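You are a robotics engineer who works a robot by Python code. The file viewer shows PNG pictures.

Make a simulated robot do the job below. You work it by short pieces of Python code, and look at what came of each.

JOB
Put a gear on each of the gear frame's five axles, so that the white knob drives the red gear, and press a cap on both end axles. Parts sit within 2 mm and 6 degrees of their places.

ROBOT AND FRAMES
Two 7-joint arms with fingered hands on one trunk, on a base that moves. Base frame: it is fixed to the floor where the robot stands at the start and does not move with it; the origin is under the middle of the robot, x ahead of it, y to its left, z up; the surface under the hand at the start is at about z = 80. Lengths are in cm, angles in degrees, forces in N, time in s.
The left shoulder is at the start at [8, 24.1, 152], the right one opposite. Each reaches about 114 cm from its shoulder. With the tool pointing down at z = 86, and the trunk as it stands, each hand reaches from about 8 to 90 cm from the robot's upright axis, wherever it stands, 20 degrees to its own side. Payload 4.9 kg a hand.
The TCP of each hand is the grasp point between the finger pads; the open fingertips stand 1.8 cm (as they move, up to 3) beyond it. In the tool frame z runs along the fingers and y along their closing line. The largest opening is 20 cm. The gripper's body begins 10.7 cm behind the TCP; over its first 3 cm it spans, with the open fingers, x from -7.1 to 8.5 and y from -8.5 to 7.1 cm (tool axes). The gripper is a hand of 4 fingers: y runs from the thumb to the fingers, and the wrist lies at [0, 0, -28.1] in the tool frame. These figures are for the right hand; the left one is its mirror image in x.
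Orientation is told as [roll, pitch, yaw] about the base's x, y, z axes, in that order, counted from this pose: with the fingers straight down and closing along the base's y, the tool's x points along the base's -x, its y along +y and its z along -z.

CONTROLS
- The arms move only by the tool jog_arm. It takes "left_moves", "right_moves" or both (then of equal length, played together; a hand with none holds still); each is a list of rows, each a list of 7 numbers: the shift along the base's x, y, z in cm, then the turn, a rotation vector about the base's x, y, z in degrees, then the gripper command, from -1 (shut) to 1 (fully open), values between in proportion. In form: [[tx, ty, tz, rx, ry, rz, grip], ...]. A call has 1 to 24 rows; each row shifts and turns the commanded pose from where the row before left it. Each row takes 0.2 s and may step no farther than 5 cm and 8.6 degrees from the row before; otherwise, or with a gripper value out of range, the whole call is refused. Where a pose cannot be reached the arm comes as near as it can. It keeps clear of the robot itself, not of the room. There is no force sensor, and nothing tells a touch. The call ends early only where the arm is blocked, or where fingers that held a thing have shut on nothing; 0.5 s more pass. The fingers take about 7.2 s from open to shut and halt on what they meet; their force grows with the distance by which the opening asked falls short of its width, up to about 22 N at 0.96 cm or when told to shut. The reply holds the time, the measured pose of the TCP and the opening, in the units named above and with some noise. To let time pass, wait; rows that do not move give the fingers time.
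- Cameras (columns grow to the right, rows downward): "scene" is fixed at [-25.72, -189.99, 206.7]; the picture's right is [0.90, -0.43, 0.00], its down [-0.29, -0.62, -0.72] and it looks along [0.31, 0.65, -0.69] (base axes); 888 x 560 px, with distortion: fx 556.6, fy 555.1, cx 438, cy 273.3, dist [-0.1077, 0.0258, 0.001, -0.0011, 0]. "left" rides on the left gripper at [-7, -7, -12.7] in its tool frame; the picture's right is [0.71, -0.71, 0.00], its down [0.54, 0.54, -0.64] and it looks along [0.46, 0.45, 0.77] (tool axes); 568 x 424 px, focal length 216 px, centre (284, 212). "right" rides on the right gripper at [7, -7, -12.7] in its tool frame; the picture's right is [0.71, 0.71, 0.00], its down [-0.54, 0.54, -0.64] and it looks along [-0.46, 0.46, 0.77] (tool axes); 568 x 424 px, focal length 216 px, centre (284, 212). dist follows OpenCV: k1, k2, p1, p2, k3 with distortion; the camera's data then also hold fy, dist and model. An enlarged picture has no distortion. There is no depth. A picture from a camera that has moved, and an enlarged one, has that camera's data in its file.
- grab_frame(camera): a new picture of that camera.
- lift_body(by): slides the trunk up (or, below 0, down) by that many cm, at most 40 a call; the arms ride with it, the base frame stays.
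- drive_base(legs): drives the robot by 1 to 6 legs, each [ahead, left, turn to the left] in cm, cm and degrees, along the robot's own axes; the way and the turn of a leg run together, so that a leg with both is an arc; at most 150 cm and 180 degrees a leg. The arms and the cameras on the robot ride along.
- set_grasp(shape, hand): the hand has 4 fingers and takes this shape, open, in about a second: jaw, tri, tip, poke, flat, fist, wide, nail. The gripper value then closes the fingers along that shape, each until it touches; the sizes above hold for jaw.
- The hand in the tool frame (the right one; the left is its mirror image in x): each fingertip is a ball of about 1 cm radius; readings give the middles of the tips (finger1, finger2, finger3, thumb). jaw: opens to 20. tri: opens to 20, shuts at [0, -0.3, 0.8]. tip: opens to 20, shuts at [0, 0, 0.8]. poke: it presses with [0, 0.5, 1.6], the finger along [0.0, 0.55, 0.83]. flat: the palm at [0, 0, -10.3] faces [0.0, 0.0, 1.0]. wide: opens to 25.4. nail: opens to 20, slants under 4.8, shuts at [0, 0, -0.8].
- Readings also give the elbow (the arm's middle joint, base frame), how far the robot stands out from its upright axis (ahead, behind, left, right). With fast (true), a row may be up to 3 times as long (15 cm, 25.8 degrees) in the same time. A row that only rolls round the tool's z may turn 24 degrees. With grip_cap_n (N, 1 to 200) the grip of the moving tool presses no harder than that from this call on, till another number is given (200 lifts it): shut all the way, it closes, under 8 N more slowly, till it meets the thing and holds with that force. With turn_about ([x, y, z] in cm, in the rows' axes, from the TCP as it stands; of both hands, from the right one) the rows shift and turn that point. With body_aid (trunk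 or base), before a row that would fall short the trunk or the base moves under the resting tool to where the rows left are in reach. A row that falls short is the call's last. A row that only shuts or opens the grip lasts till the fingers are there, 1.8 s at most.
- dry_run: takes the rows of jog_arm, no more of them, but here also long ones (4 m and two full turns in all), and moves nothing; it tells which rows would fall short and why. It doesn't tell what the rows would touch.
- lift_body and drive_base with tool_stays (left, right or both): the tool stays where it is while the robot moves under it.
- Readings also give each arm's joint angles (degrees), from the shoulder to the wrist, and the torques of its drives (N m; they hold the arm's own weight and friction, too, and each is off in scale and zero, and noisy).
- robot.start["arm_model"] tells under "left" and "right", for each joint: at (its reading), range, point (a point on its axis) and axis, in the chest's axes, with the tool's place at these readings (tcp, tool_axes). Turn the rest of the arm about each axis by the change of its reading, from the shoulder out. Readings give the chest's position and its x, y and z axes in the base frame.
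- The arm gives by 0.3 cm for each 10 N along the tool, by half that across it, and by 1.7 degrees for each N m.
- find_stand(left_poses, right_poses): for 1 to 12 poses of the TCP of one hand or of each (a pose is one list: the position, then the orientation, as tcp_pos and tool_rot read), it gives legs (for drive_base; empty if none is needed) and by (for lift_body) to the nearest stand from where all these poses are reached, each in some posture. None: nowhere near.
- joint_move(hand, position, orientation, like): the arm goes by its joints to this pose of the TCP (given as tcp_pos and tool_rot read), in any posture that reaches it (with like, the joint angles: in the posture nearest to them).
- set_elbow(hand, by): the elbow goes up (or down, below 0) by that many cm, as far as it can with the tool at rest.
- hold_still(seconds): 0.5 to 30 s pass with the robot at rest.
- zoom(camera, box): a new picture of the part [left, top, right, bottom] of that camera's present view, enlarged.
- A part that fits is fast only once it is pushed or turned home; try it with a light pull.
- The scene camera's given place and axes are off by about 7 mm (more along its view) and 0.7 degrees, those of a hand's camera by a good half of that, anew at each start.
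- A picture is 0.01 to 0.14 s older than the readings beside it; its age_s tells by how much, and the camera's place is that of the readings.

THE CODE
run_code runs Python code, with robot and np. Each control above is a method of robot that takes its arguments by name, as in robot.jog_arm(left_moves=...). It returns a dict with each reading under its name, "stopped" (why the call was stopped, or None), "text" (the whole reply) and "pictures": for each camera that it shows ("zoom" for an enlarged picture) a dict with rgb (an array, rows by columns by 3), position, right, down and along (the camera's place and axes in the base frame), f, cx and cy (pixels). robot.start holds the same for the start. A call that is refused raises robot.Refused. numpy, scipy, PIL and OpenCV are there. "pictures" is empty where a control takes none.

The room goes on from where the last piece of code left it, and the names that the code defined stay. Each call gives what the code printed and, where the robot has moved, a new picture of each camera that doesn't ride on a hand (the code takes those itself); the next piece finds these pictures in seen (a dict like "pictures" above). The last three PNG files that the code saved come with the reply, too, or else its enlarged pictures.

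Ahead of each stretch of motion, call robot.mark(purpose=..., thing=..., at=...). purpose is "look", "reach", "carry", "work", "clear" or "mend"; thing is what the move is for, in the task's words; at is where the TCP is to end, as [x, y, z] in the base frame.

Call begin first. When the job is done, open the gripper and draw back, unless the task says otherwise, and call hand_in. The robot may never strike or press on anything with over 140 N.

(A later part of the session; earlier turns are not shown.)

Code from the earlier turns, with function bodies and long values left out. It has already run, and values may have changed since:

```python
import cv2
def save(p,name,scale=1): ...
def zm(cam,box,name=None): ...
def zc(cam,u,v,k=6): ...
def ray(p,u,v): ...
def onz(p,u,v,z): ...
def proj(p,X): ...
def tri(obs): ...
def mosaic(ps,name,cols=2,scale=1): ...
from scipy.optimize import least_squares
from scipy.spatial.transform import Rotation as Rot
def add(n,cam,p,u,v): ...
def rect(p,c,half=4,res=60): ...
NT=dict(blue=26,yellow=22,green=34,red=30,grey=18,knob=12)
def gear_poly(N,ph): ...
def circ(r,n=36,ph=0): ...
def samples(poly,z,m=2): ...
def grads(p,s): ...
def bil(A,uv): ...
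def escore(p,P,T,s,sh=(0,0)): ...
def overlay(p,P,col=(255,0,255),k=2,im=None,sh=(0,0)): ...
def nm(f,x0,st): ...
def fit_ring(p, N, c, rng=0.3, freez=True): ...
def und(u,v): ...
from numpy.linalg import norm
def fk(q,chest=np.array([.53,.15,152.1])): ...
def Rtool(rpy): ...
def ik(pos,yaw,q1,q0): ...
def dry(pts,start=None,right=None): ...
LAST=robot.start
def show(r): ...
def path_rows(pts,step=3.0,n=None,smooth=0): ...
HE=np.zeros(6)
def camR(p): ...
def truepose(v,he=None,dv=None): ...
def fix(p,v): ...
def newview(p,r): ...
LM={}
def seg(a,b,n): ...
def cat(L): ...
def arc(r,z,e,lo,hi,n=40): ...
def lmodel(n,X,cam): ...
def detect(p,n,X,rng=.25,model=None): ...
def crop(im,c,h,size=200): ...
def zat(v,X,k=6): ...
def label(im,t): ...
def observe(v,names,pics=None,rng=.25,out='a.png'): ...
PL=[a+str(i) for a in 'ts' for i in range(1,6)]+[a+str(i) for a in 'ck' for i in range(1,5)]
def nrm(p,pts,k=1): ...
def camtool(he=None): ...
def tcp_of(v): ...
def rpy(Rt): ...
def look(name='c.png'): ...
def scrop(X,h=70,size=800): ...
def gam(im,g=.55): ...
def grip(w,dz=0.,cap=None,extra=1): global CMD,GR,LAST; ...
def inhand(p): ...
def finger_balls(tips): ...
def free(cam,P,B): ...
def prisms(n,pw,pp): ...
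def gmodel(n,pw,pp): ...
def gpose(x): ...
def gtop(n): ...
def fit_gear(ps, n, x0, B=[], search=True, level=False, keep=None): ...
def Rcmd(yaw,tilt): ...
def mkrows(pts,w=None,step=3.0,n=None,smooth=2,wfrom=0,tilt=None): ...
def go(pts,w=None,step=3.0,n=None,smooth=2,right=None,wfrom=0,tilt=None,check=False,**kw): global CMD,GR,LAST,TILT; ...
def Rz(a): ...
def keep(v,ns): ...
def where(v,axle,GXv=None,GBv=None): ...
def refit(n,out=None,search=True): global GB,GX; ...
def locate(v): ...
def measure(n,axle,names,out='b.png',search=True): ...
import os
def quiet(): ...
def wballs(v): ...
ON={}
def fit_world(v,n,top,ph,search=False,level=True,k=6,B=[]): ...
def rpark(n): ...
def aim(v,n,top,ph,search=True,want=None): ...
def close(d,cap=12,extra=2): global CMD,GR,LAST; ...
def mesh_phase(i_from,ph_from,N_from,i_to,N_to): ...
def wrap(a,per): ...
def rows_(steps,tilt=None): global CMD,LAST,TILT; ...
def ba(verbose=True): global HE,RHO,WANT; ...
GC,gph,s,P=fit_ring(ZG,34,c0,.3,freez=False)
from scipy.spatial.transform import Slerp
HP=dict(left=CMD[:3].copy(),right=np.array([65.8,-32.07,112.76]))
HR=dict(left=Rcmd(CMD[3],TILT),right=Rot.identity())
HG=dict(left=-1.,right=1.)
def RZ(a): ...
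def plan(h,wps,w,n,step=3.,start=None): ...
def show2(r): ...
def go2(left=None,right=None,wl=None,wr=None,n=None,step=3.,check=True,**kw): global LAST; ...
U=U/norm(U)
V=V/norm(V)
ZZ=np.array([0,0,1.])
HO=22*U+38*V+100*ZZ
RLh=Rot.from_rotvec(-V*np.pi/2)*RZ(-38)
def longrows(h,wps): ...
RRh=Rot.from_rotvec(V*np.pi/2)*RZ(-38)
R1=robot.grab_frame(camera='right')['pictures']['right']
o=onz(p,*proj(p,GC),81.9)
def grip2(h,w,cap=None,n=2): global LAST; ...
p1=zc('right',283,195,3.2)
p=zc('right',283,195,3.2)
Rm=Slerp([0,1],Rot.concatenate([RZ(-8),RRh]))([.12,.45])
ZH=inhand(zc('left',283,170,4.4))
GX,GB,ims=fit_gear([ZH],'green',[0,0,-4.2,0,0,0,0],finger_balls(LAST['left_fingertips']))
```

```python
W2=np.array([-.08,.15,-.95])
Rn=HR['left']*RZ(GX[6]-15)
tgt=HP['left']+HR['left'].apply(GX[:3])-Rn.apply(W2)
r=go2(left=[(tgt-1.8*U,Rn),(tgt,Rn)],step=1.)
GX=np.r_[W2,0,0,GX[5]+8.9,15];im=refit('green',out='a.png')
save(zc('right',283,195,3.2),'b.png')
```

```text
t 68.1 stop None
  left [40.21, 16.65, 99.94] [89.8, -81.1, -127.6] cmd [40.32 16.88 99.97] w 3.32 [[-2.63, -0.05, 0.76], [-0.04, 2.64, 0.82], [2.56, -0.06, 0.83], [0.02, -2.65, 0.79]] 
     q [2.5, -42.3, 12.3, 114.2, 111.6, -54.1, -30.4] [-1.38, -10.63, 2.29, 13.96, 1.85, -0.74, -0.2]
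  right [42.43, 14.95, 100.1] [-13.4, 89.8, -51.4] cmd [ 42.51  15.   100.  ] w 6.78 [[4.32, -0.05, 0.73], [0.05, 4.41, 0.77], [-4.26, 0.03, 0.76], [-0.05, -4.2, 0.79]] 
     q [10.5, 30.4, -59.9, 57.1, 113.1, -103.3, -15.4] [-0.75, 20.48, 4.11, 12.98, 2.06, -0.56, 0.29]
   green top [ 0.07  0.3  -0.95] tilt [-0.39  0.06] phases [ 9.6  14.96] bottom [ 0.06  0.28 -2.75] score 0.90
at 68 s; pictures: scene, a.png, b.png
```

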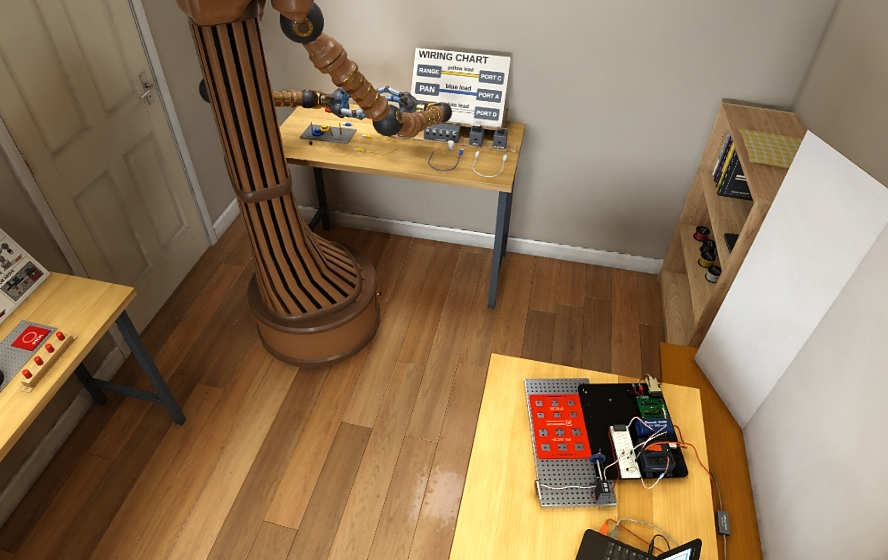

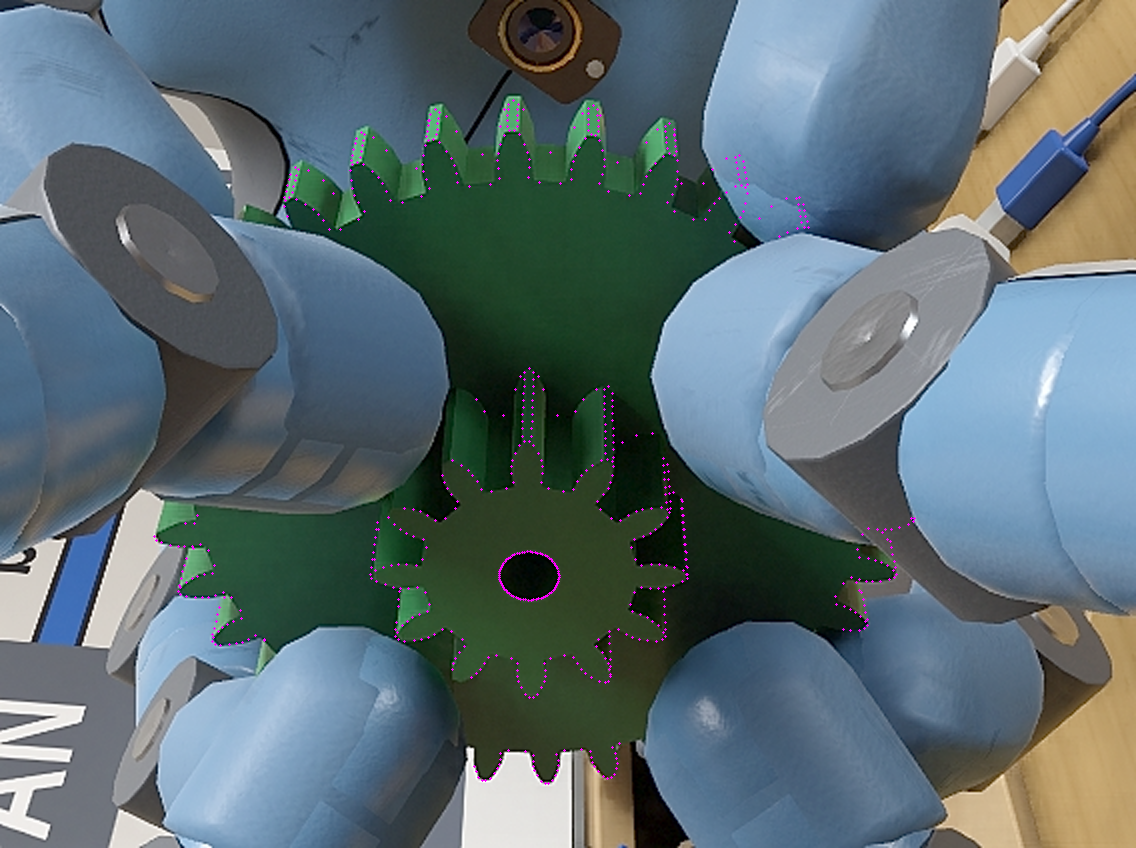

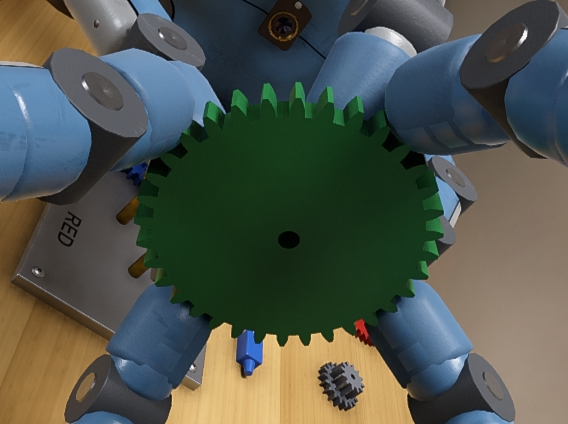

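```python
r=go2(left=[(HP['left']+HR['left'].apply([.15,.15,-.1]),HR['left'])],n=1,check=False)
im0=refit('green')
grip2('left',0,12)
im=refit('green');mosaic([im0,im],'a.png',2,.7)
```

```text
t 68.8 stop None
  left [40.33, 16.75, 100.12] [89.4, -81.2, -127.4] cmd [ 40.47  16.91 100.14] w 3.35 [[-2.63, -0.05, 0.76], [-0.04, 2.64, 0.82], [2.56, -0.06, 0.83], [0.02, -2.65, 0.79]] 
     q [2.4, -42.2, 12.4, 114.4, 111.5, -54.0, -30.0] [-1.41, -10.12, 2.12, 15.23, 1.97, -0.74, -0.18]
  right [42.42, 14.97, 100.11] [-17.2, 89.8, -54.8] cmd [ 42.51  15.   100.  ] w 6.78 [[4.32, -0.05, 0.73], [0.05, 4.41, 0.77], [-4.26, 0.03, 0.76], [-0.05, -4.2, 0.79]] 
     q [10.4, 30.4, -59.9, 57.1, 113.1, -103.4, -15.4] [0.46, 19.15, 4.81, 13.13, 1.9, -0.26, 0.42]
   green top [-0.02  0.15 -0.92] tilt [-0.22 -0.22] phases [ 9.6  14.93] bottom [-0.01  0.15 -2.72] score 0.90
t 70.1 stop None
  left [40.34, 16.76, 100.14] [89.3, -81.2, -127.3] cmd [ 40.47  16.91 100.14] w 2.28 [[-1.95, -0.04, 0.76], [-0.03, 1.98, 0.86], [2.04, 0.04, 0.75], [0.0, -2.02, 0.73]] 
     q [2.4, -42.2, 12.4, 114.4, 111.4, -53.9, -30.0] [-0.87, -9.58, 1.81, 14.25, 2.05, -1.03, -0.27]
  right [42.39, 14.98, 100.1] [-1.5, 89.9, -39.5] cmd [ 42.51  15.   100.  ] w 6.8 [[4.26, 0.07, 0.8], [-0.01, 4.38, 0.8], [-4.32, 0.08, 0.71], [-0.02, -4.27, 0.65]] 
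     q [10.5, 30.4, -59.9, 57.1, 113.1, -103.3, -15.3] [-0.58, 19.76, 4.78, 13.46, 2.14, -0.28, 0.45]
   green top [-0.06  0.15 -0.87] tilt [ 0.06 -0.28] phases [ 9.67 15.02] bottom [-0.05  0.15 -2.67] score 0.84
at 70 s; pictures: scene, a.png
```

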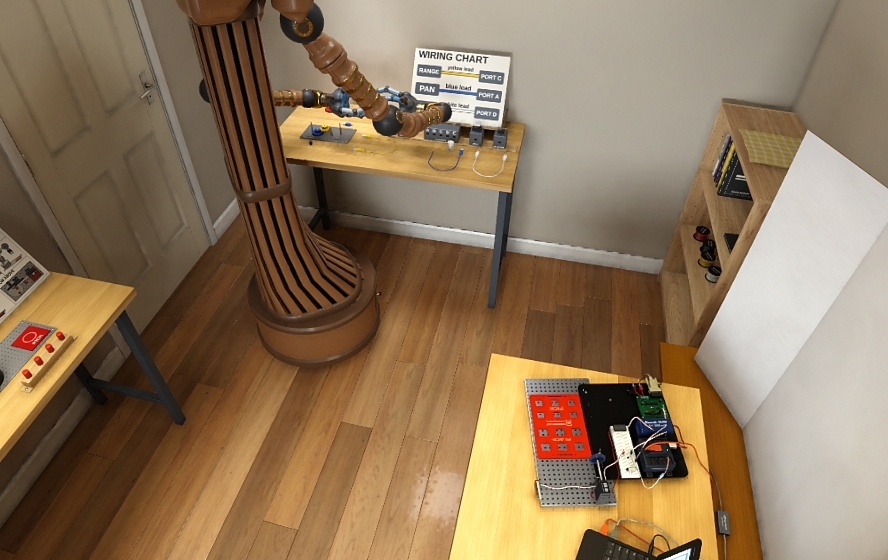

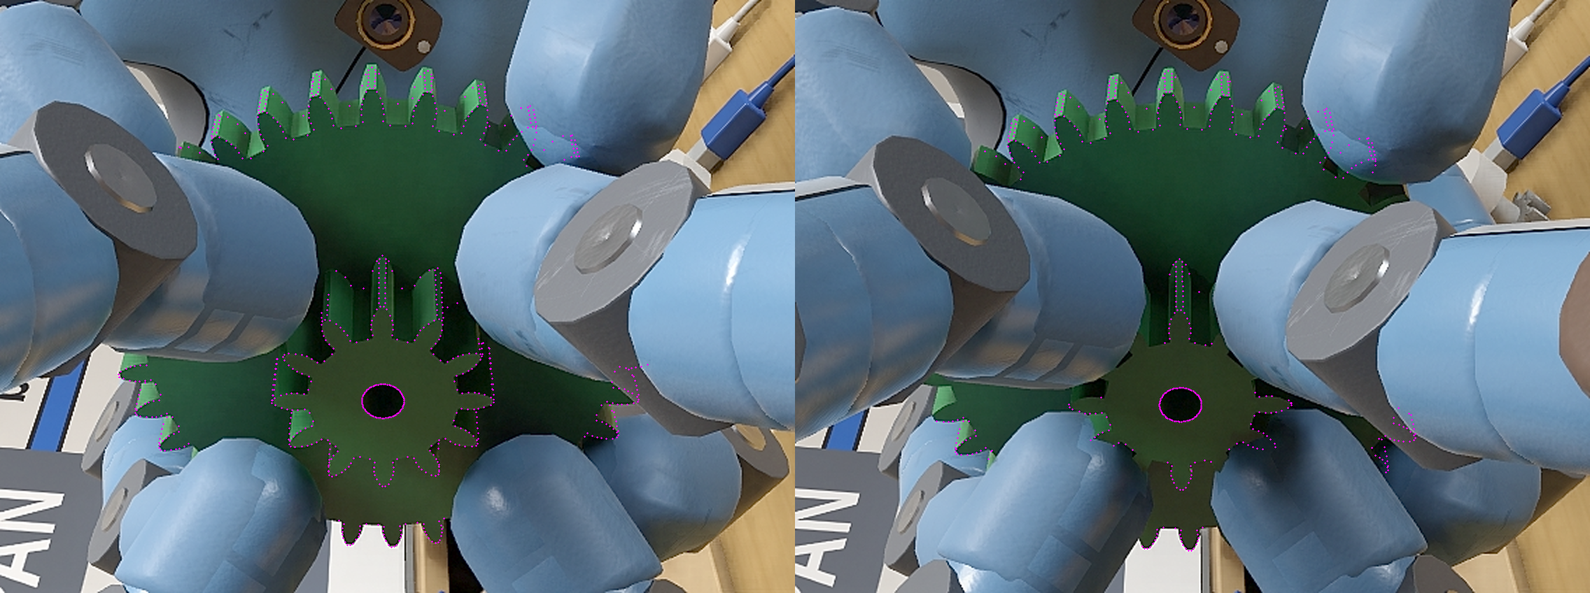

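```python
grip2('right',7.9,n=2)
im=refit('green');mosaic([im],'a.png',1,.6)
```

```text
t 71.5 stop None
  left [40.38, 16.73, 100.14] [89.4, -81.2, -127.4] cmd [ 40.47  16.91 100.14] w 2.28 [[-1.95, -0.04, 0.76], [-0.03, 1.98, 0.86], [2.04, 0.04, 0.75], [0.0, -2.02, 0.73]] 
     q [2.4, -42.1, 12.4, 114.4, 111.4, -53.9, -30.0] [-0.98, -11.41, 2.4, 14.28, 2.0, -0.92, -0.21]
  right [42.53, 15.15, 100.02] [-14.5, 89.9, -52.4] cmd [ 42.51  15.   100.  ] w 7.99 [[4.93, -0.03, 0.8], [-0.04, 4.88, 0.82], [-4.87, -0.03, 0.85], [-0.02, -4.89, 0.92]] 
     q [10.5, 30.3, -59.9, 57.2, 113.1, -103.3, -15.3] [0.16, 20.41, 5.37, 12.66, 1.93, -0.36, 0.42]
   green top [-0.06  0.14 -0.88] tilt [ 0.15 -0.01] phases [ 9.49 14.79] bottom [-0.05  0.15 -2.68] score 0.91
at 72 s; pictures: scene, a.png
```

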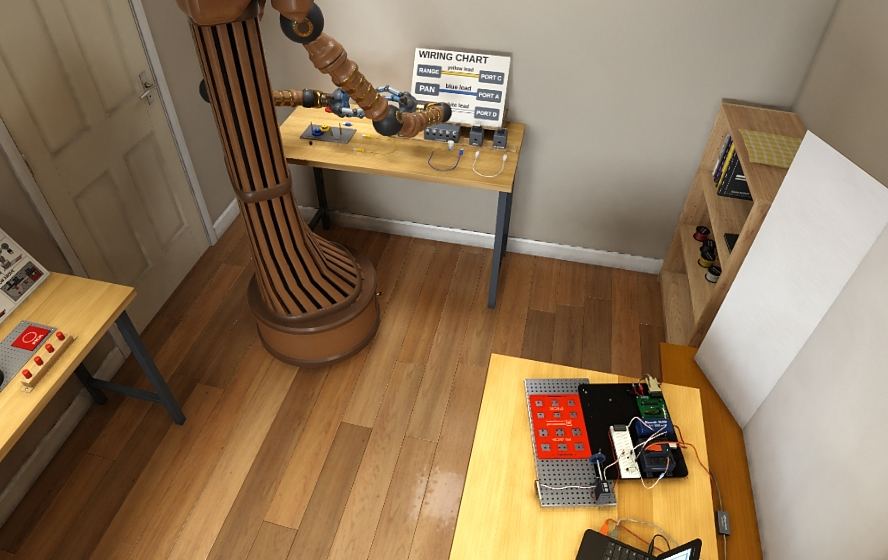

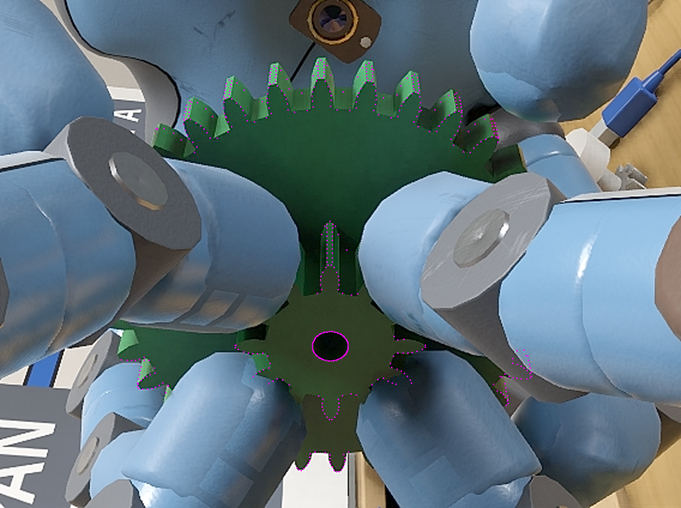

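```python
need=mesh_phase(3,ON['yellow'][6],12,4,34)
yaw=-41+wrap(need-GX[5]+41,360/34);print(need,yaw)
robot.mark(purpose='carry',thing='green gear',at=[26.1,32.6,85.6])
r=go2(left=[(HP['left']-3*U,HR['left']),(np.array([33.5,24.5,91]),RZ(yaw))],n=24,step=1.2)
im=refit('green');mosaic([im],'a.png',1,.5)
```

```text
5.876359688737855 -45.96927851013299
t 76.7 stop None
  left [33.42, 24.37, 91.03] [0.1, 0.0, -46.0] cmd [33.5 24.5 91. ] w 2.28 [[-2.04, -0.09, 0.71], [0.03, 2.08, 0.71], [2.04, 0.04, 0.75], [-0.01, -1.98, 0.83]] 
     q [-16.6, -26.2, 11.4, 134.2, 5.1, -108.1, 51.9] [-1.17, -2.22, 2.21, 13.95, 0.1, 0.01, -0.23]
  right [42.57, 15.16, 100.01] [-17.3, 90.0, -55.2] cmd [ 42.51  15.   100.  ] w 8.0 [[4.93, -0.03, 0.8], [-0.04, 4.88, 0.82], [-4.87, -0.03, 0.85], [-0.02, -4.89, 0.92]] 
     q [10.6, 30.2, -59.9, 57.4, 113.0, -103.3, -15.2] [1.79, 19.19, 4.35, 12.67, 1.92, -0.26, 0.58]
   green top [-0.08  0.11 -0.9 ] tilt [ 1.43 -0.16] phases [-0.59 15.31] bottom [-0.08  0.16 -2.7 ] score 0.95
at 77 s; pictures: scene, a.png
```

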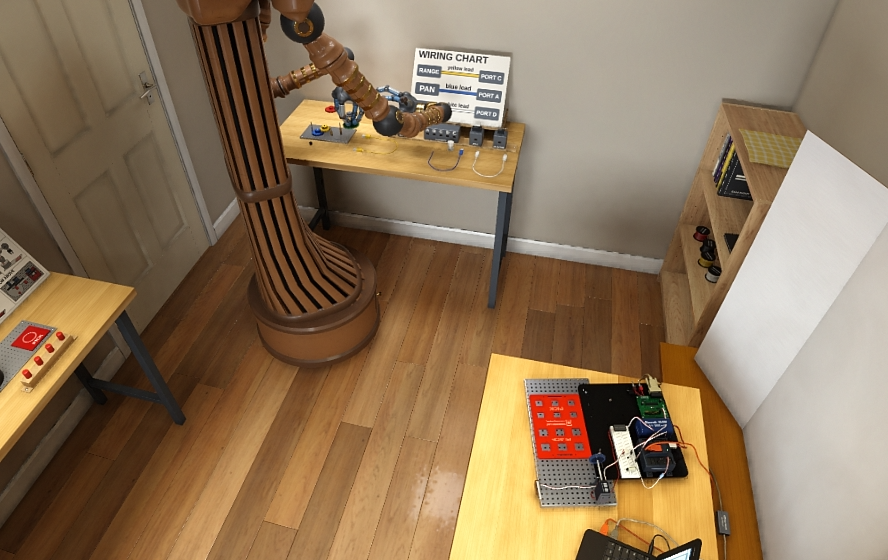

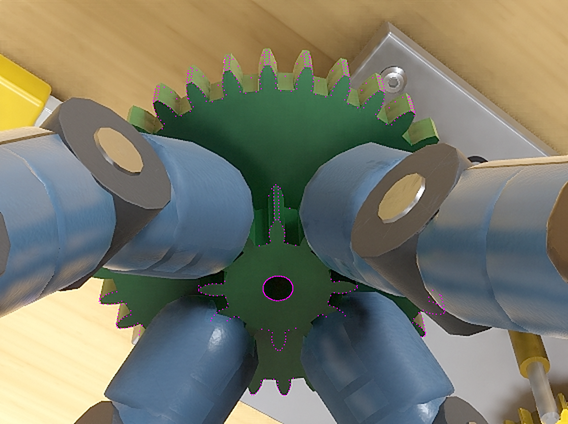

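```python
CMD=np.r_[HP['left'],yaw];TILT=np.zeros(2);GR=-1.
yaw=yaw+wrap(need-GX[5]-yaw,360/34)
tg=LM['t4']-Rz(yaw)@GB+[.1,.15,2.15];tl=-(Rz(yaw)@np.r_[GX[3:5],0])[:2]
r=go([[tg[0]+1,tg[1]-1,90.4,yaw],[*tg,yaw]],tilt=tl,check=True,step=1.6)
v=look('c.png');observe(v,PL+['cap1','grey','red'],rng=.3);im=refit('green')
```

```text
t 79.0 tcp [26.01, 32.63, 89.93] [-1.3, 0.0, -46.4] cmd [ 26.17  32.68  89.94 -46.48] w 2.28 stop None
  tips [[-2.04, -0.09, 0.71], [0.03, 2.08, 0.71], [2.04, 0.04, 0.75], [-0.01, -1.98, 0.83]]
  q [-12.7, -37.0, 21.0, 136.8, 13.6, -102.3, 42.0] tau [-0.81, -10.03, 3.52, 14.14, 0.16, -0.05, -0.24] chest [0.29, 0.09, 152.05]
  tcp by camera pose [25.87 32.69 90.15] [ -1.41   0.05 -46.38]
   green top [-0.09  0.12 -0.91] tilt [ 1.55 -0.12] phases [10.   15.33] bottom [-0.08  0.17 -2.71] score 0.89
at 79 s; pictures: scene, c.png, a.png
```

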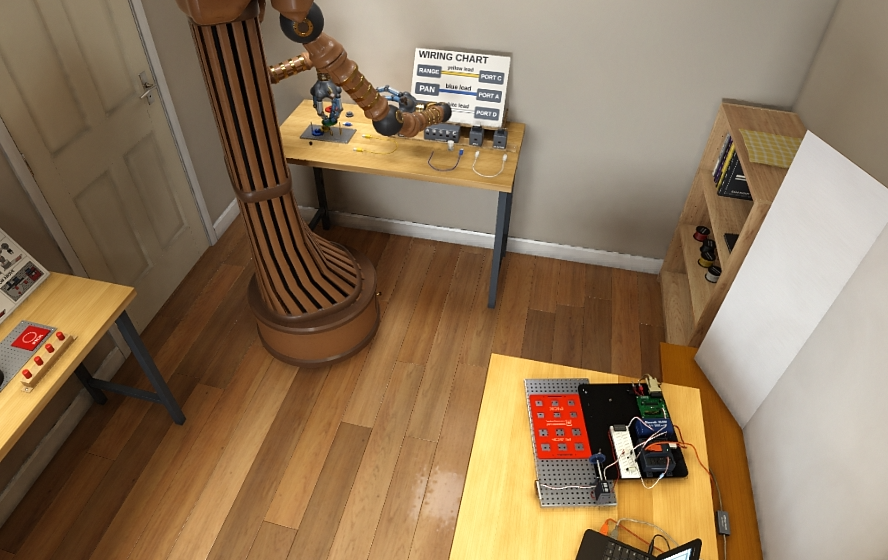

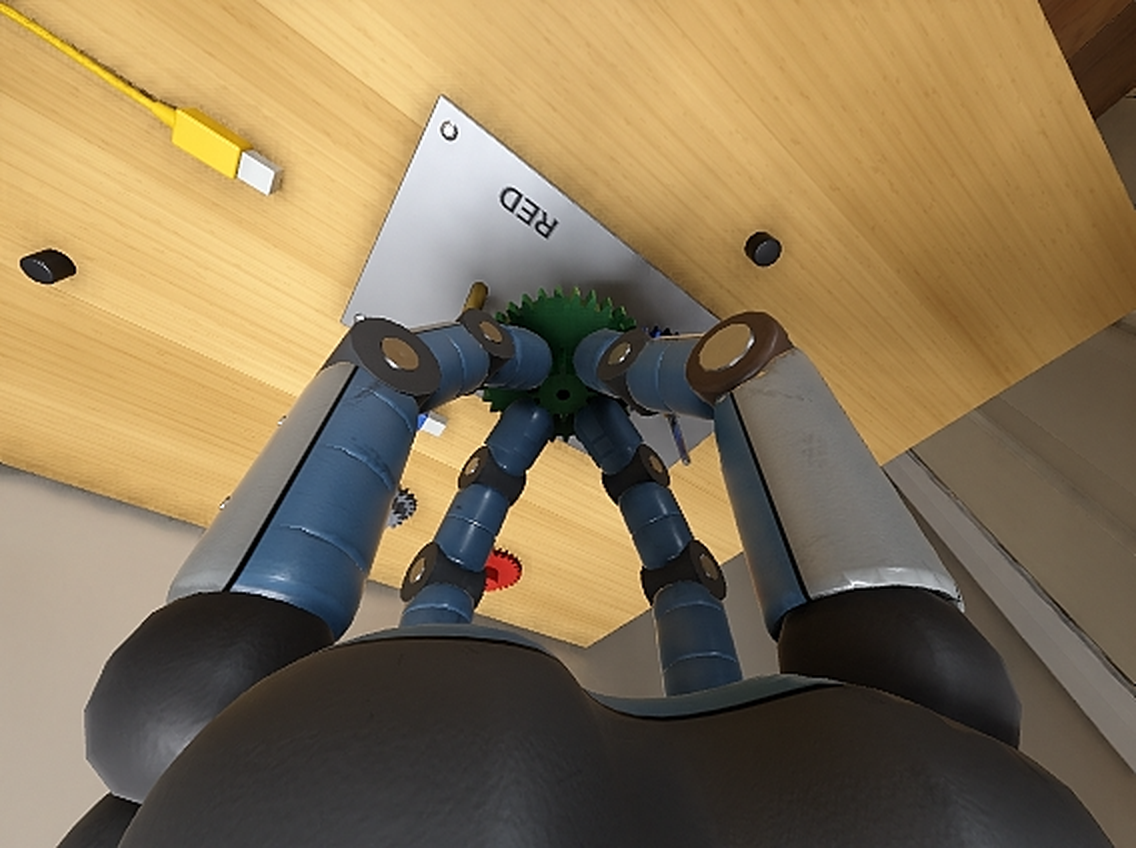

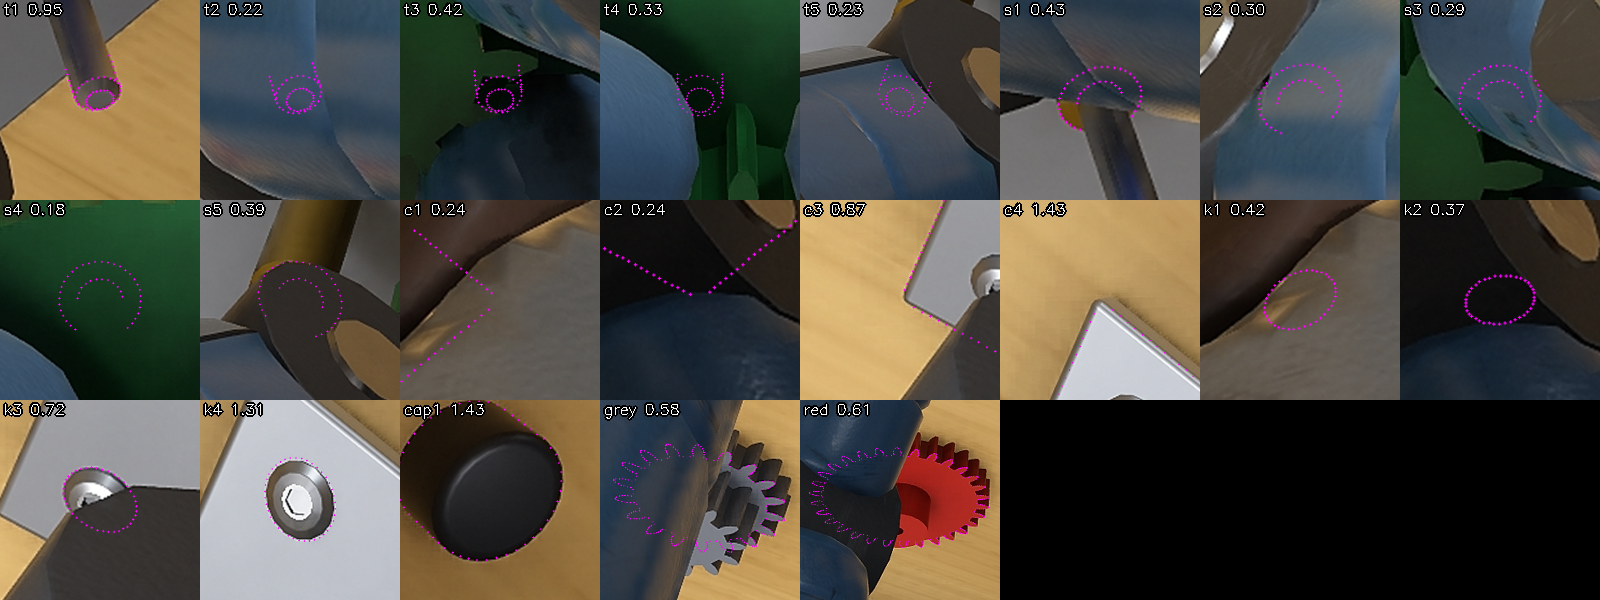

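```python
def locate(v):
    ns=list(v['obs']);X=np.array([LM[n] for n in ns]);d=np.array([[*v['obs'][n][:2],1] for n in ns]);d/=norm(d,axis=1)[:,None]
    sg=np.array([.025 if n in NT else .02 if n.startswith('cap') else dict(t=.008,s=.015,c=.06,k=.015)[n[0]] for n in ns])
    def e(x):
        R,t=truepose(v,HE,x);return np.cross((X-t)@R,d)
    s=least_squares(lambda x:np.r_[(e(x)/sg[:,None]).ravel(),x/[.12,.12,.12,.06,.06,.06]],np.zeros(6),loss='soft_l1',f_scale=2);v['d']=s.x
    print('  d',s.x,{n:round(float(a),3) for n,a in zip(ns,norm(e(s.x),axis=1))})
keep(v,'t1 c3 k3 k4 cap1');locate(v);e,tl,ph=where(v,'t4')
assert norm(e[:2])<.4
r=go([CMD+[e[0]*.8,e[1]*.8+.03,-.4,0],CMD+[e[0]*.8,e[1]*.8+.03,e[2]+.4,wrap(need-ph[0],360/34)]],n=4,smooth=0,tilt=TILT-tl*.7)
v,e,tl,ph=measure('green','t4','t1 k4 c4 cap1');print(wrap(need-ph[0],360/34));save(v['full'],'c.png',1.5)
```

```text
d [ 0.13 -0.12 -0.07 -0.01 -0.   -0.03] {'t1': 0.001, 'c3': 0.048, 'k3': 0.013, 'k4': 0.006, 'cap1': 0.006}
  tcp [26.   32.56 90.08] yaw -46.41 | part bottom [26.02 32.69 87.36] tilt [ 0.05 -0.15] phases [-36.42 -31.08] | axle - bottom [ 0.11 -0.   -2.27]
t 80.1 tcp [26.08, 32.78, 88.0] [-1.5, 0.1, -46.5] cmd [ 26.26  32.71  88.06 -46.54] w 2.28 stop None
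  tips [[-2.04, -0.09, 0.71], [0.03, 2.08, 0.71], [2.04, 0.04, 0.75], [-0.01, -1.98, 0.83]]
  q [-12.7, -36.9, 20.5, 134.1, 13.1, -99.8, 41.6] tau [-0.64, -9.04, 3.67, 14.25, 0.3, 0.15, -0.27] chest [0.32, 0.09, 152.05]
  tcp by camera pose [26.01 32.73 87.99] [ -1.51   0.11 -46.39]
  d [ 0.07 -0.02  0.1  -0.    0.02 -0.03] {'t1': 0.003, 'k4': 0.009, 'c4': 0.071, 'cap1': 0.01}
   green top [-0.09  0.12 -0.91] tilt [ 1.52 -0.07] phases [10.02 15.32] bottom [-0.08  0.16 -2.71] score 0.88
  tcp [26.08 32.71 88.09] yaw -46.43 | part bottom [26.08 32.84 85.38] tilt [0.03 0.03] phases [-36.4  -31.11] | axle - bottom [ 0.05 -0.14 -0.29]
-0.07240600865867908
at 80 s; pictures: scene, a.png, b.png, c.png
```

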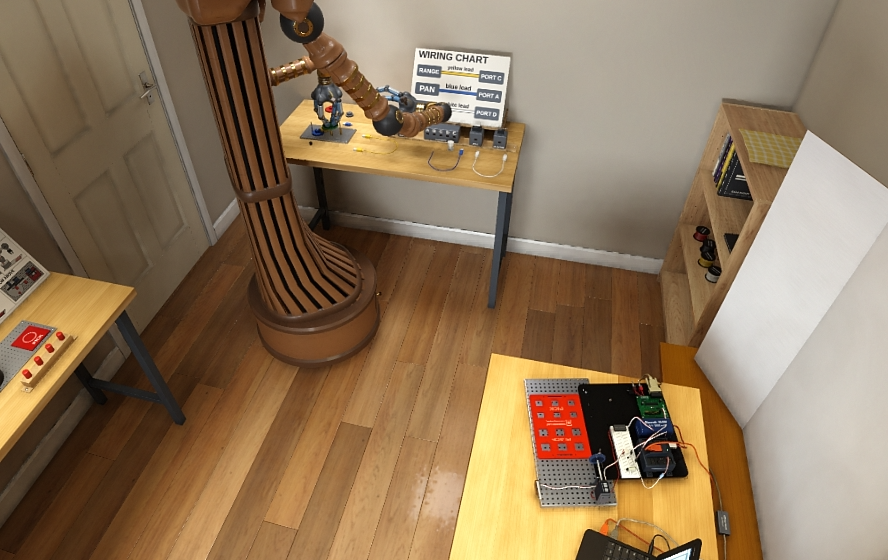

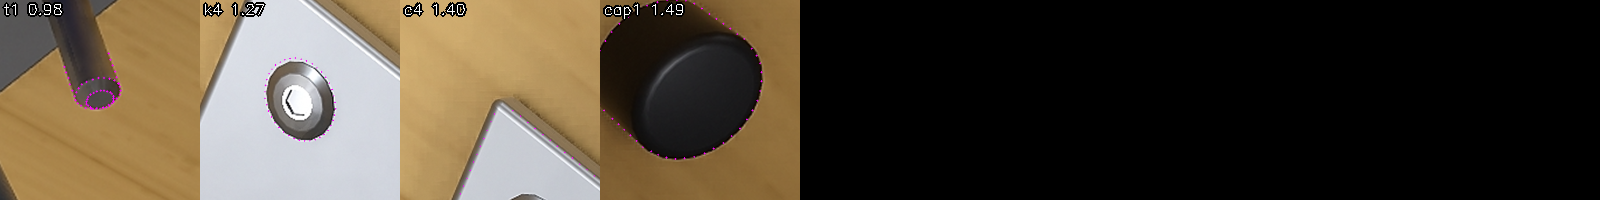

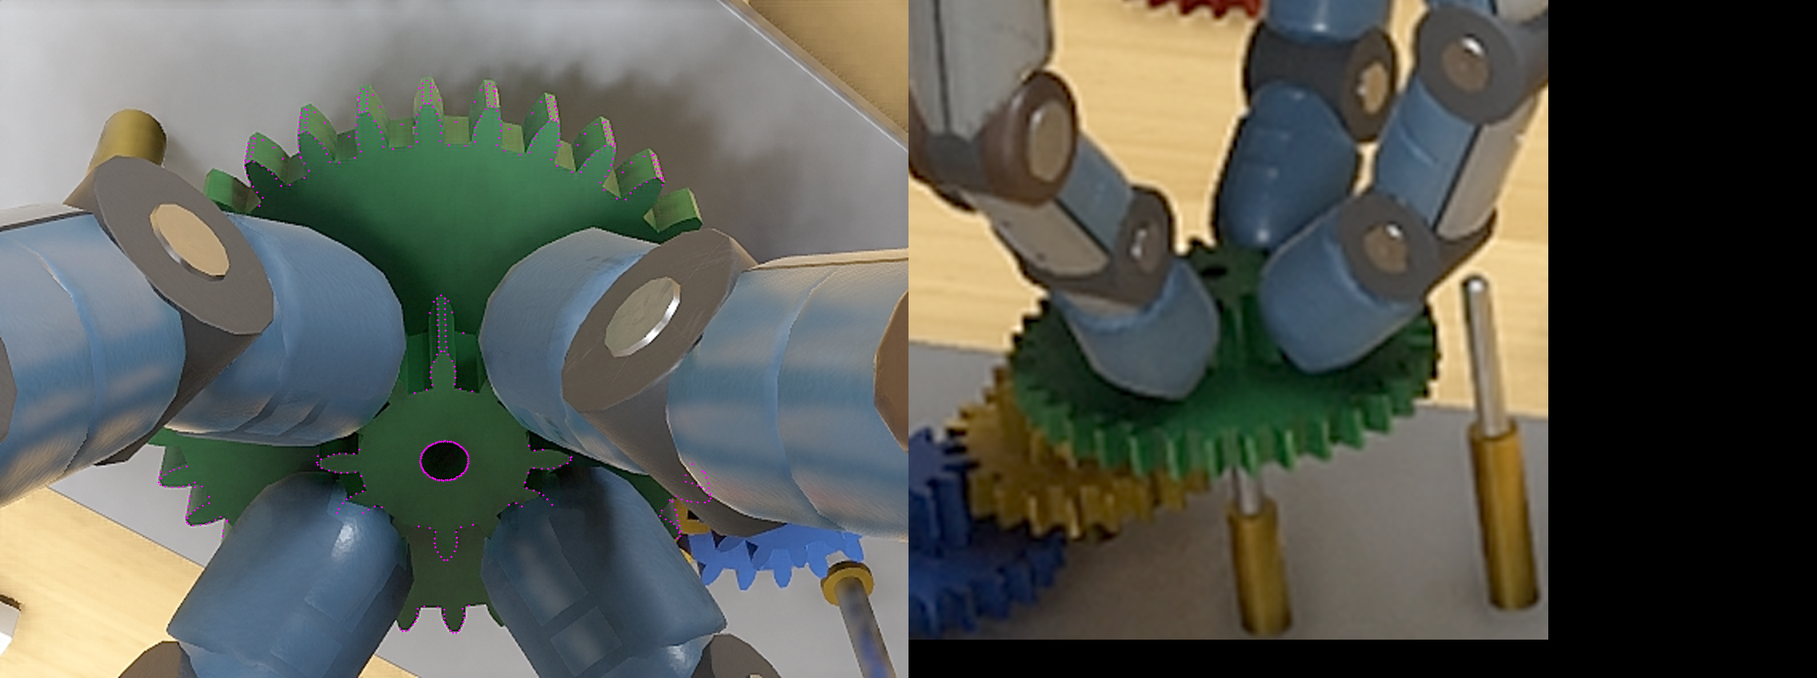

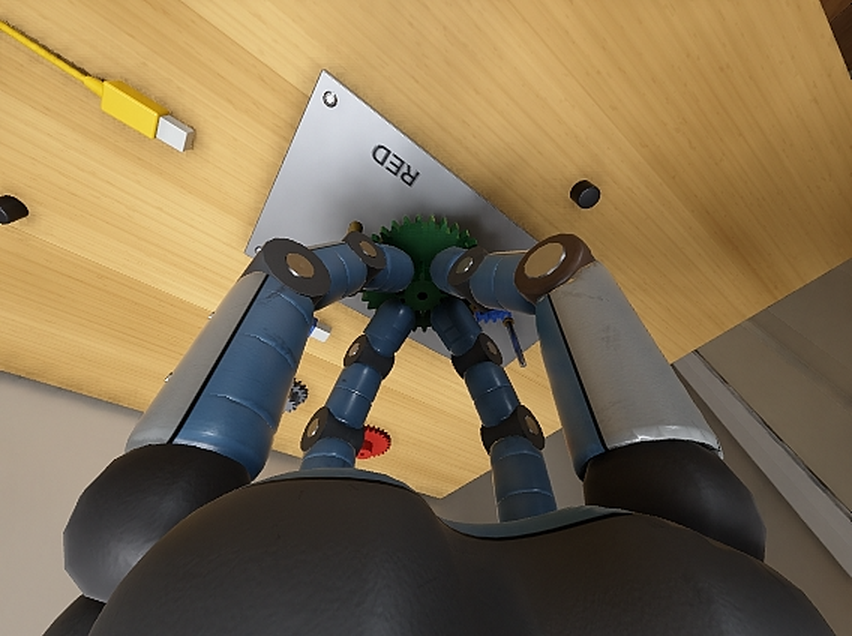

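```python
NS='t1 k4 cap1'
rows_([[.05,-.11,-.14,0]])
v,e,tl,ph=measure('green','t4',NS)
e2=e+[0,.03,0]
if norm(e2[:2])<.07:
    rows_([[e2[0],e2[1],-.1,0],[0,0,-.2,0],[0,0,-.25,0]])
    v,e,tl,ph=measure('green','t4',NS)
os.remove('a.png');print(wrap(need-ph[0],360/34))
```

```text
t 80.8 tcp [26.29, 32.39, 87.88] [-1.4, 0.1, -46.4] cmd [ 26.31  32.6   87.92 -46.54] w 2.28 stop None
  tips [[-2.04, -0.09, 0.71], [0.03, 2.08, 0.71], [2.04, 0.04, 0.75], [-0.01, -1.98, 0.83]]
  q [-12.7, -36.9, 20.1, 134.0, 12.8, -99.6, 41.9] tau [-1.06, -9.59, 3.23, 14.16, 0.18, 0.17, -0.25] chest [0.32, 0.09, 152.05]
  tcp by camera pose [26.06 32.54 87.92] [ -1.51   0.13 -46.34]
  d [ 0.09 -0.07  0.   -0.    0.02 -0.05] {'t1': 0.003, 'k4': 0.008, 'cap1': 0.005}
   green top [-0.09  0.12 -0.92] tilt [ 1.56 -0.11] phases [10.  15.3] bottom [-0.08  0.17 -2.71] score 0.86
  tcp [26.14 32.48 87.93] yaw -46.39 | part bottom [26.15 32.61 85.21] tilt [ 0.04 -0.  ] phases [-36.39 -31.09] | axle - bottom [-0.02  0.08 -0.12]
-0.08889882056068377
at 81 s; pictures: scene, b.png
```

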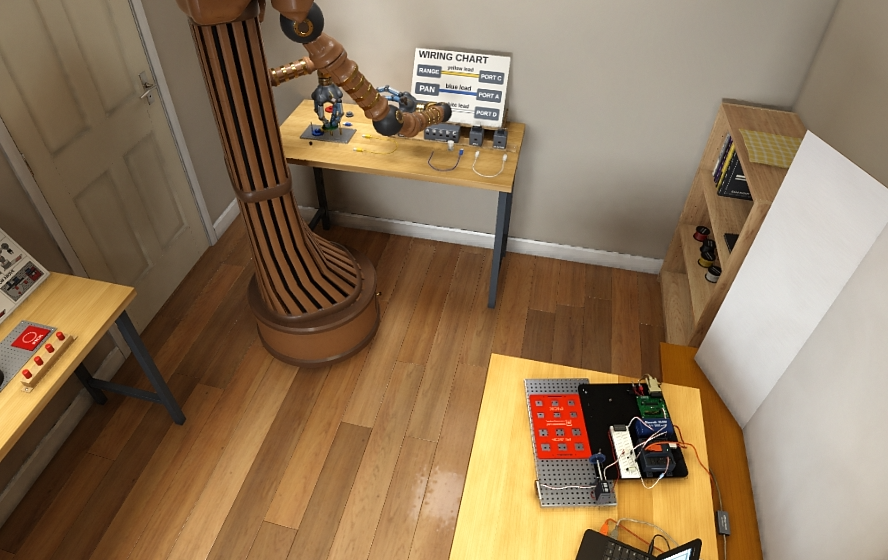

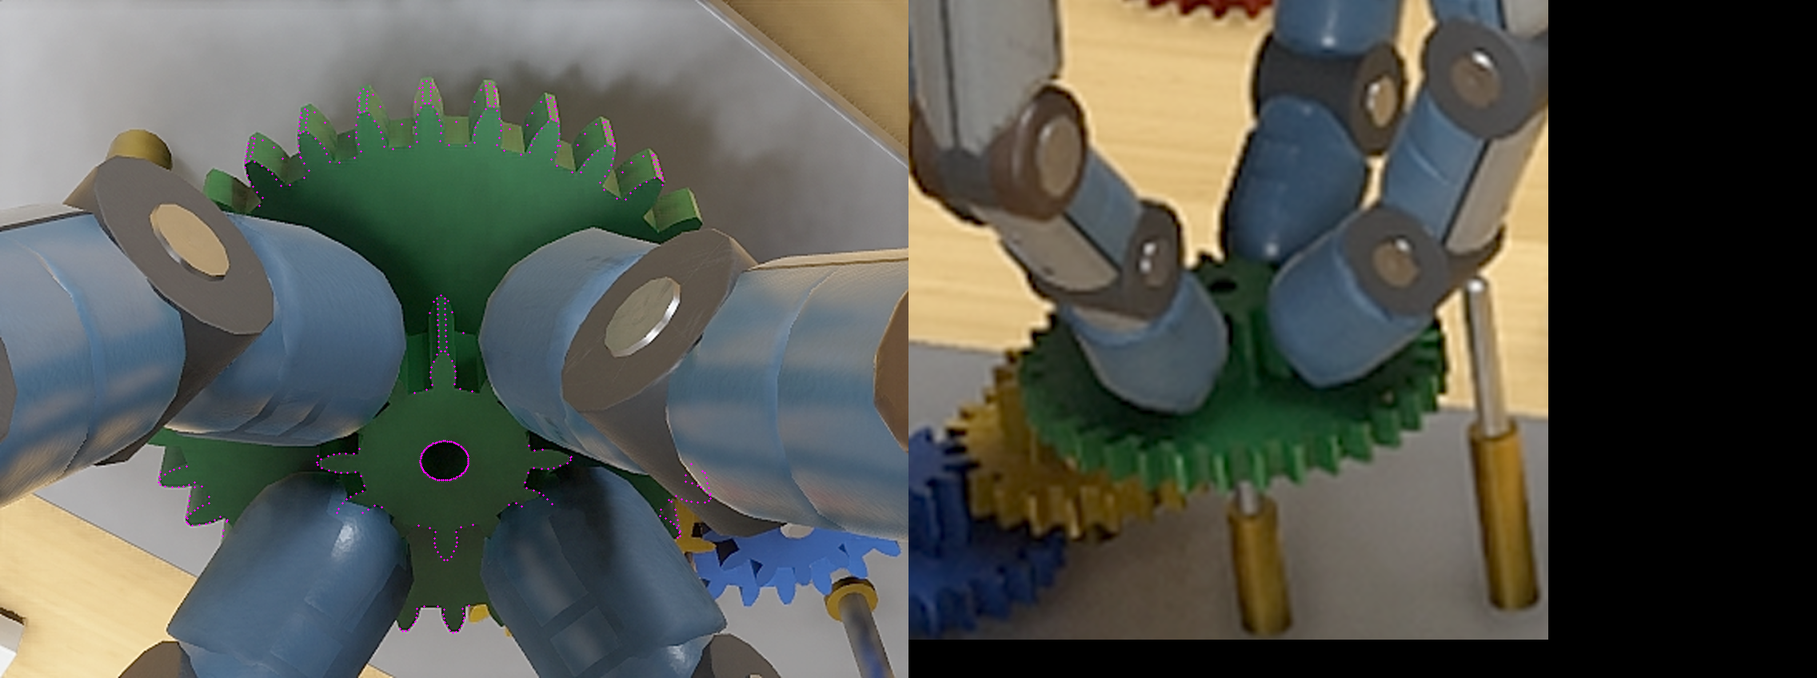

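```python
rows_([[0,.05,-.05,0],[0,0,-.12,0],[0,0,-.15,0]])
v,e,tl,ph=measure('green','t4',NS)
os.remove('a.png');print(wrap(need-ph[0],360/34))
```

```text
t 81.6 tcp [26.15, 32.62, 87.67] [-1.3, 0.1, -46.4] cmd [ 26.31  32.65  87.6  -46.54] w 2.27 stop None
  tips [[-2.04, -0.09, 0.71], [0.03, 2.08, 0.71], [2.04, 0.04, 0.75], [-0.01, -1.98, 0.83]]
  q [-12.6, -37.0, 20.0, 133.7, 12.7, -99.2, 41.9] tau [-1.69, -9.13, 2.12, 11.79, 1.0, -0.04, -0.28] chest [0.32, 0.1, 152.06]
  tcp by camera pose [26.11 32.62 87.66] [ -1.38   0.13 -46.37]
  d [-0.02 -0.09  0.06 -0.    0.01 -0.02] {'t1': 0.002, 'k4': 0.004, 'cap1': 0.009}
   green top [-0.09  0.12 -0.9 ] tilt [ 1.79 -0.22] phases [ 9.96 15.21] bottom [-0.08  0.18 -2.7 ] score 0.85
  tcp [26.09 32.53 87.72] yaw -46.39 | part bottom [26.11 32.68 85.02] tilt [ 0.22 -0.35] phases [-36.43 -31.18] | axle - bottom [0.02 0.01 0.07]
-0.04708967069383352
at 82 s; pictures: scene, b.png
```

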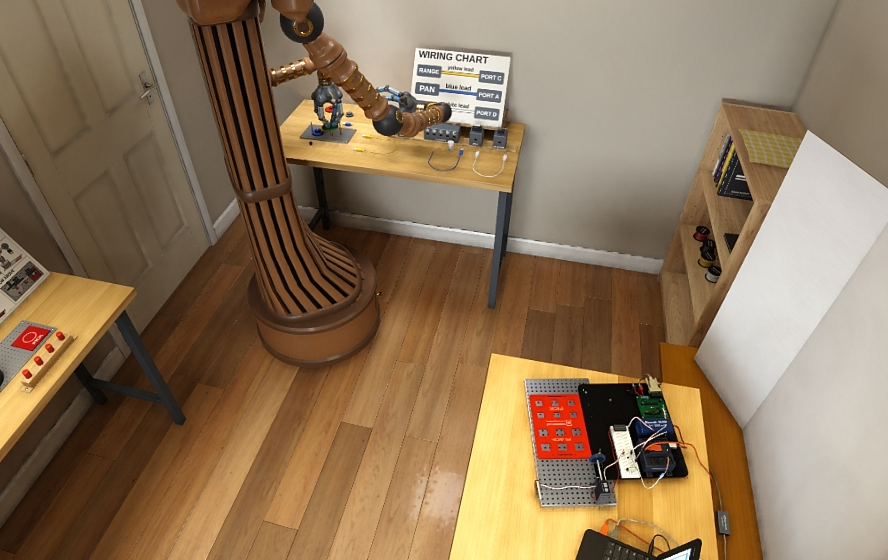

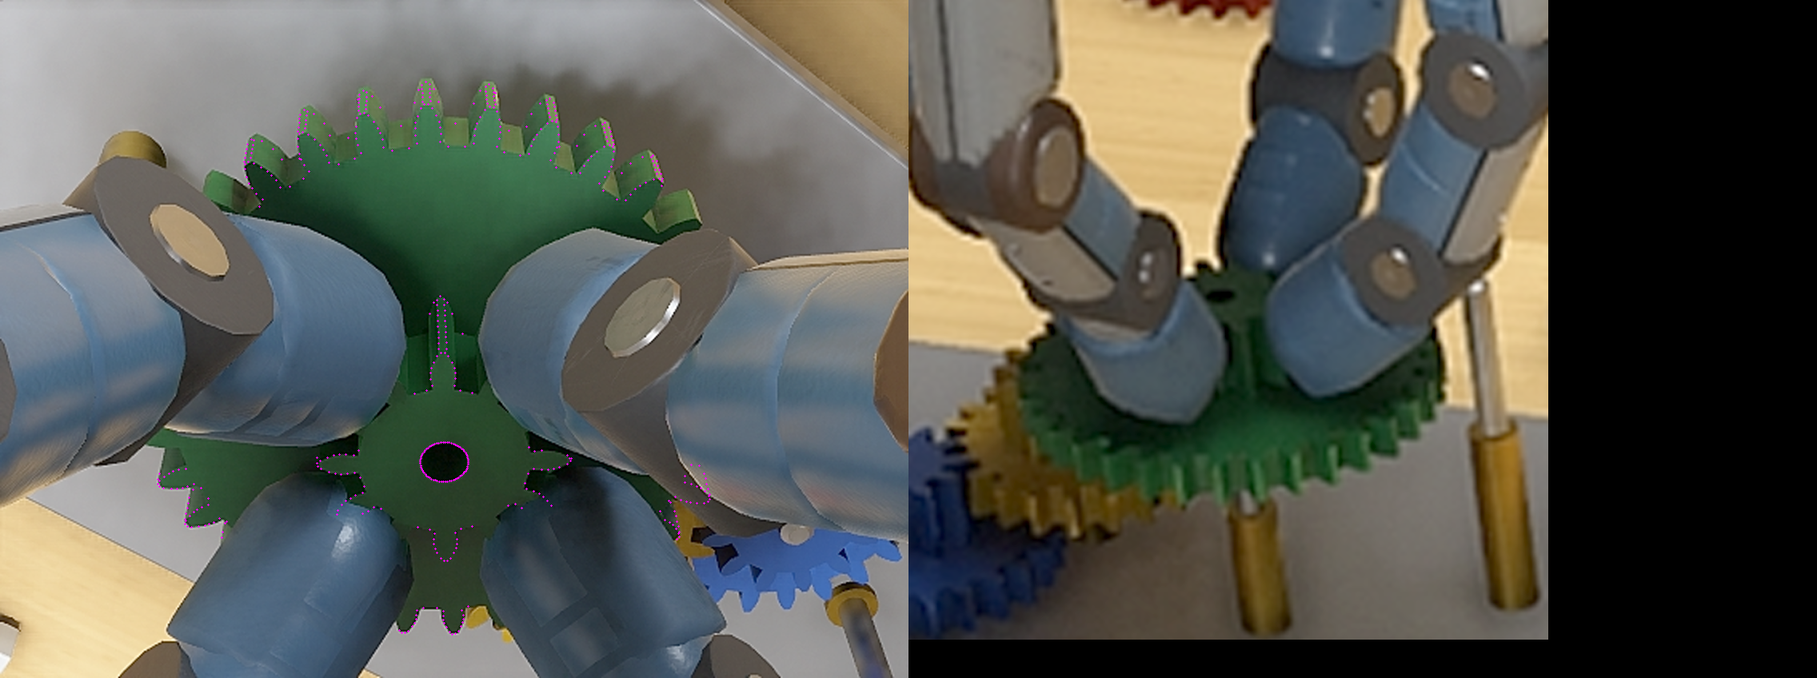

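```python
rows_([[.02,.06,-.02,0],[0,0,-.12,0],[0,0,-.15,0]])
v,e,tl,ph=measure('green','t4',NS)
os.remove('a.png');os.remove('b.png');save({'rgb':gam(scrop(LM['t4'],size=400),.7)},'a.png');print(wrap(need-ph[0],360/34))
```

```text
t 82.5 tcp [26.23, 32.67, 87.17] [-1.4, 0.2, -46.5] cmd [ 26.33  32.71  87.31 -46.54] w 2.28 stop None
  tips [[-2.04, -0.09, 0.71], [0.03, 2.08, 0.71], [2.04, 0.04, 0.75], [-0.01, -1.98, 0.83]]
  q [-12.6, -36.9, 20.0, 133.1, 12.8, -98.7, 41.7] tau [-1.34, -8.15, 3.36, 13.73, 0.23, 0.1, -0.27] chest [0.31, 0.09, 152.05]
  tcp by camera pose [26.13 32.61 87.27] [ -1.58   0.05 -46.44]
  d [ 0.01 -0.03  0.04  0.01 -0.    0.  ] {'t1': 0.001, 'k4': 0.002, 'cap1': 0.009}
   green top [-0.09  0.11 -0.91] tilt [ 1.9 -0.1] phases [ 9.87 15.09] bottom [-0.08  0.17 -2.71] score 0.84
  tcp [26.14 32.58 87.3 ] yaw -46.44 | part bottom [26.14 32.71 84.59] tilt [ 0.19 -0.26] phases [-36.57 -31.35] | axle - bottom [-0.01 -0.01  0.49]
0.09083314207199589
at 82 s; pictures: scene, a.png
```

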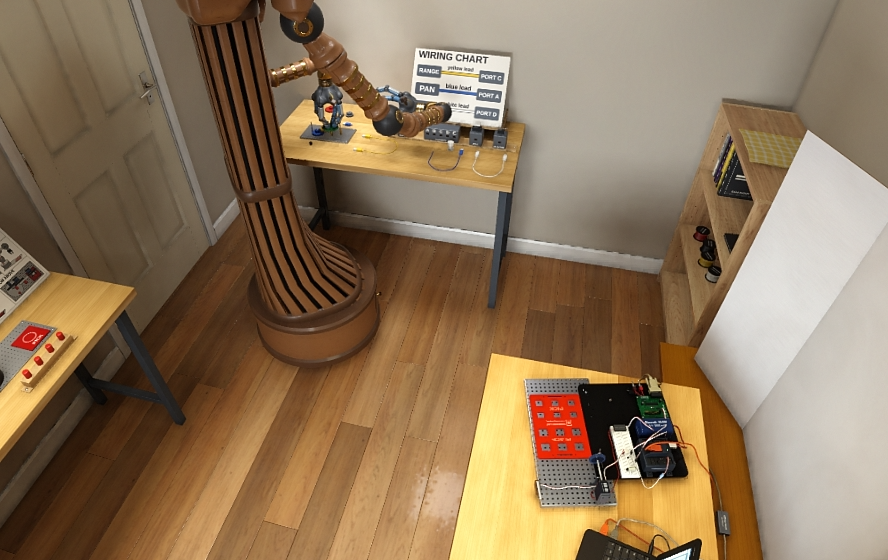

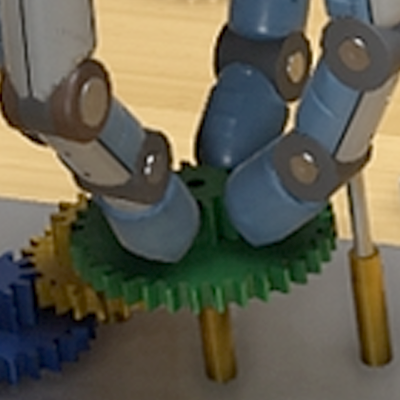

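```python
rows_([[0,0,-.3,0],[0,0,-.4,0],[0,0,-.25,0],[0,0,-.25,0],[0,0,-.25,0],[0,0,-.2,0]])
v,e,tl,ph=measure('green','s4',NS,search=False);print(wrap(need-ph[0],360/34))
```

```text
t 84.1 tcp [26.27, 32.59, 85.69] [-1.4, 0.2, -46.4] cmd [ 26.33  32.71  85.66 -46.54] w 2.33 stop None
  tips [[-2.04, -0.09, 0.71], [0.03, 2.08, 0.71], [2.04, 0.04, 0.75], [-0.01, -1.98, 0.83]]
  q [-13.5, -37.1, 19.7, 131.1, 12.5, -96.5, 42.3] tau [-1.31, -8.33, 1.96, 13.49, 1.16, 0.52, -0.28] chest [0.24, 0.19, 151.89]
  tcp by camera pose [26.16 32.55 85.81] [ -1.33   0.29 -46.41]
  d [-0.02 -0.01 -0.1  -0.01  0.01 -0.01] {'t1': 0.002, 'k4': 0.002, 'cap1': 0.01}
   green top [-0.1   0.12 -0.89] tilt [ 1.61 -0.21] phases [ 9.92 15.09] bottom [-0.09  0.17 -2.69] score 0.71
  tcp [26.14 32.53 85.72] yaw -46.42 | part bottom [26.14 32.68 83.02] tilt [ 0.24 -0.14] phases [-36.5  -31.33] | axle - bottom [-0.01  0.01 -0.16]
0.02574072150021589
at 84 s; pictures: scene, a.png, b.png
```

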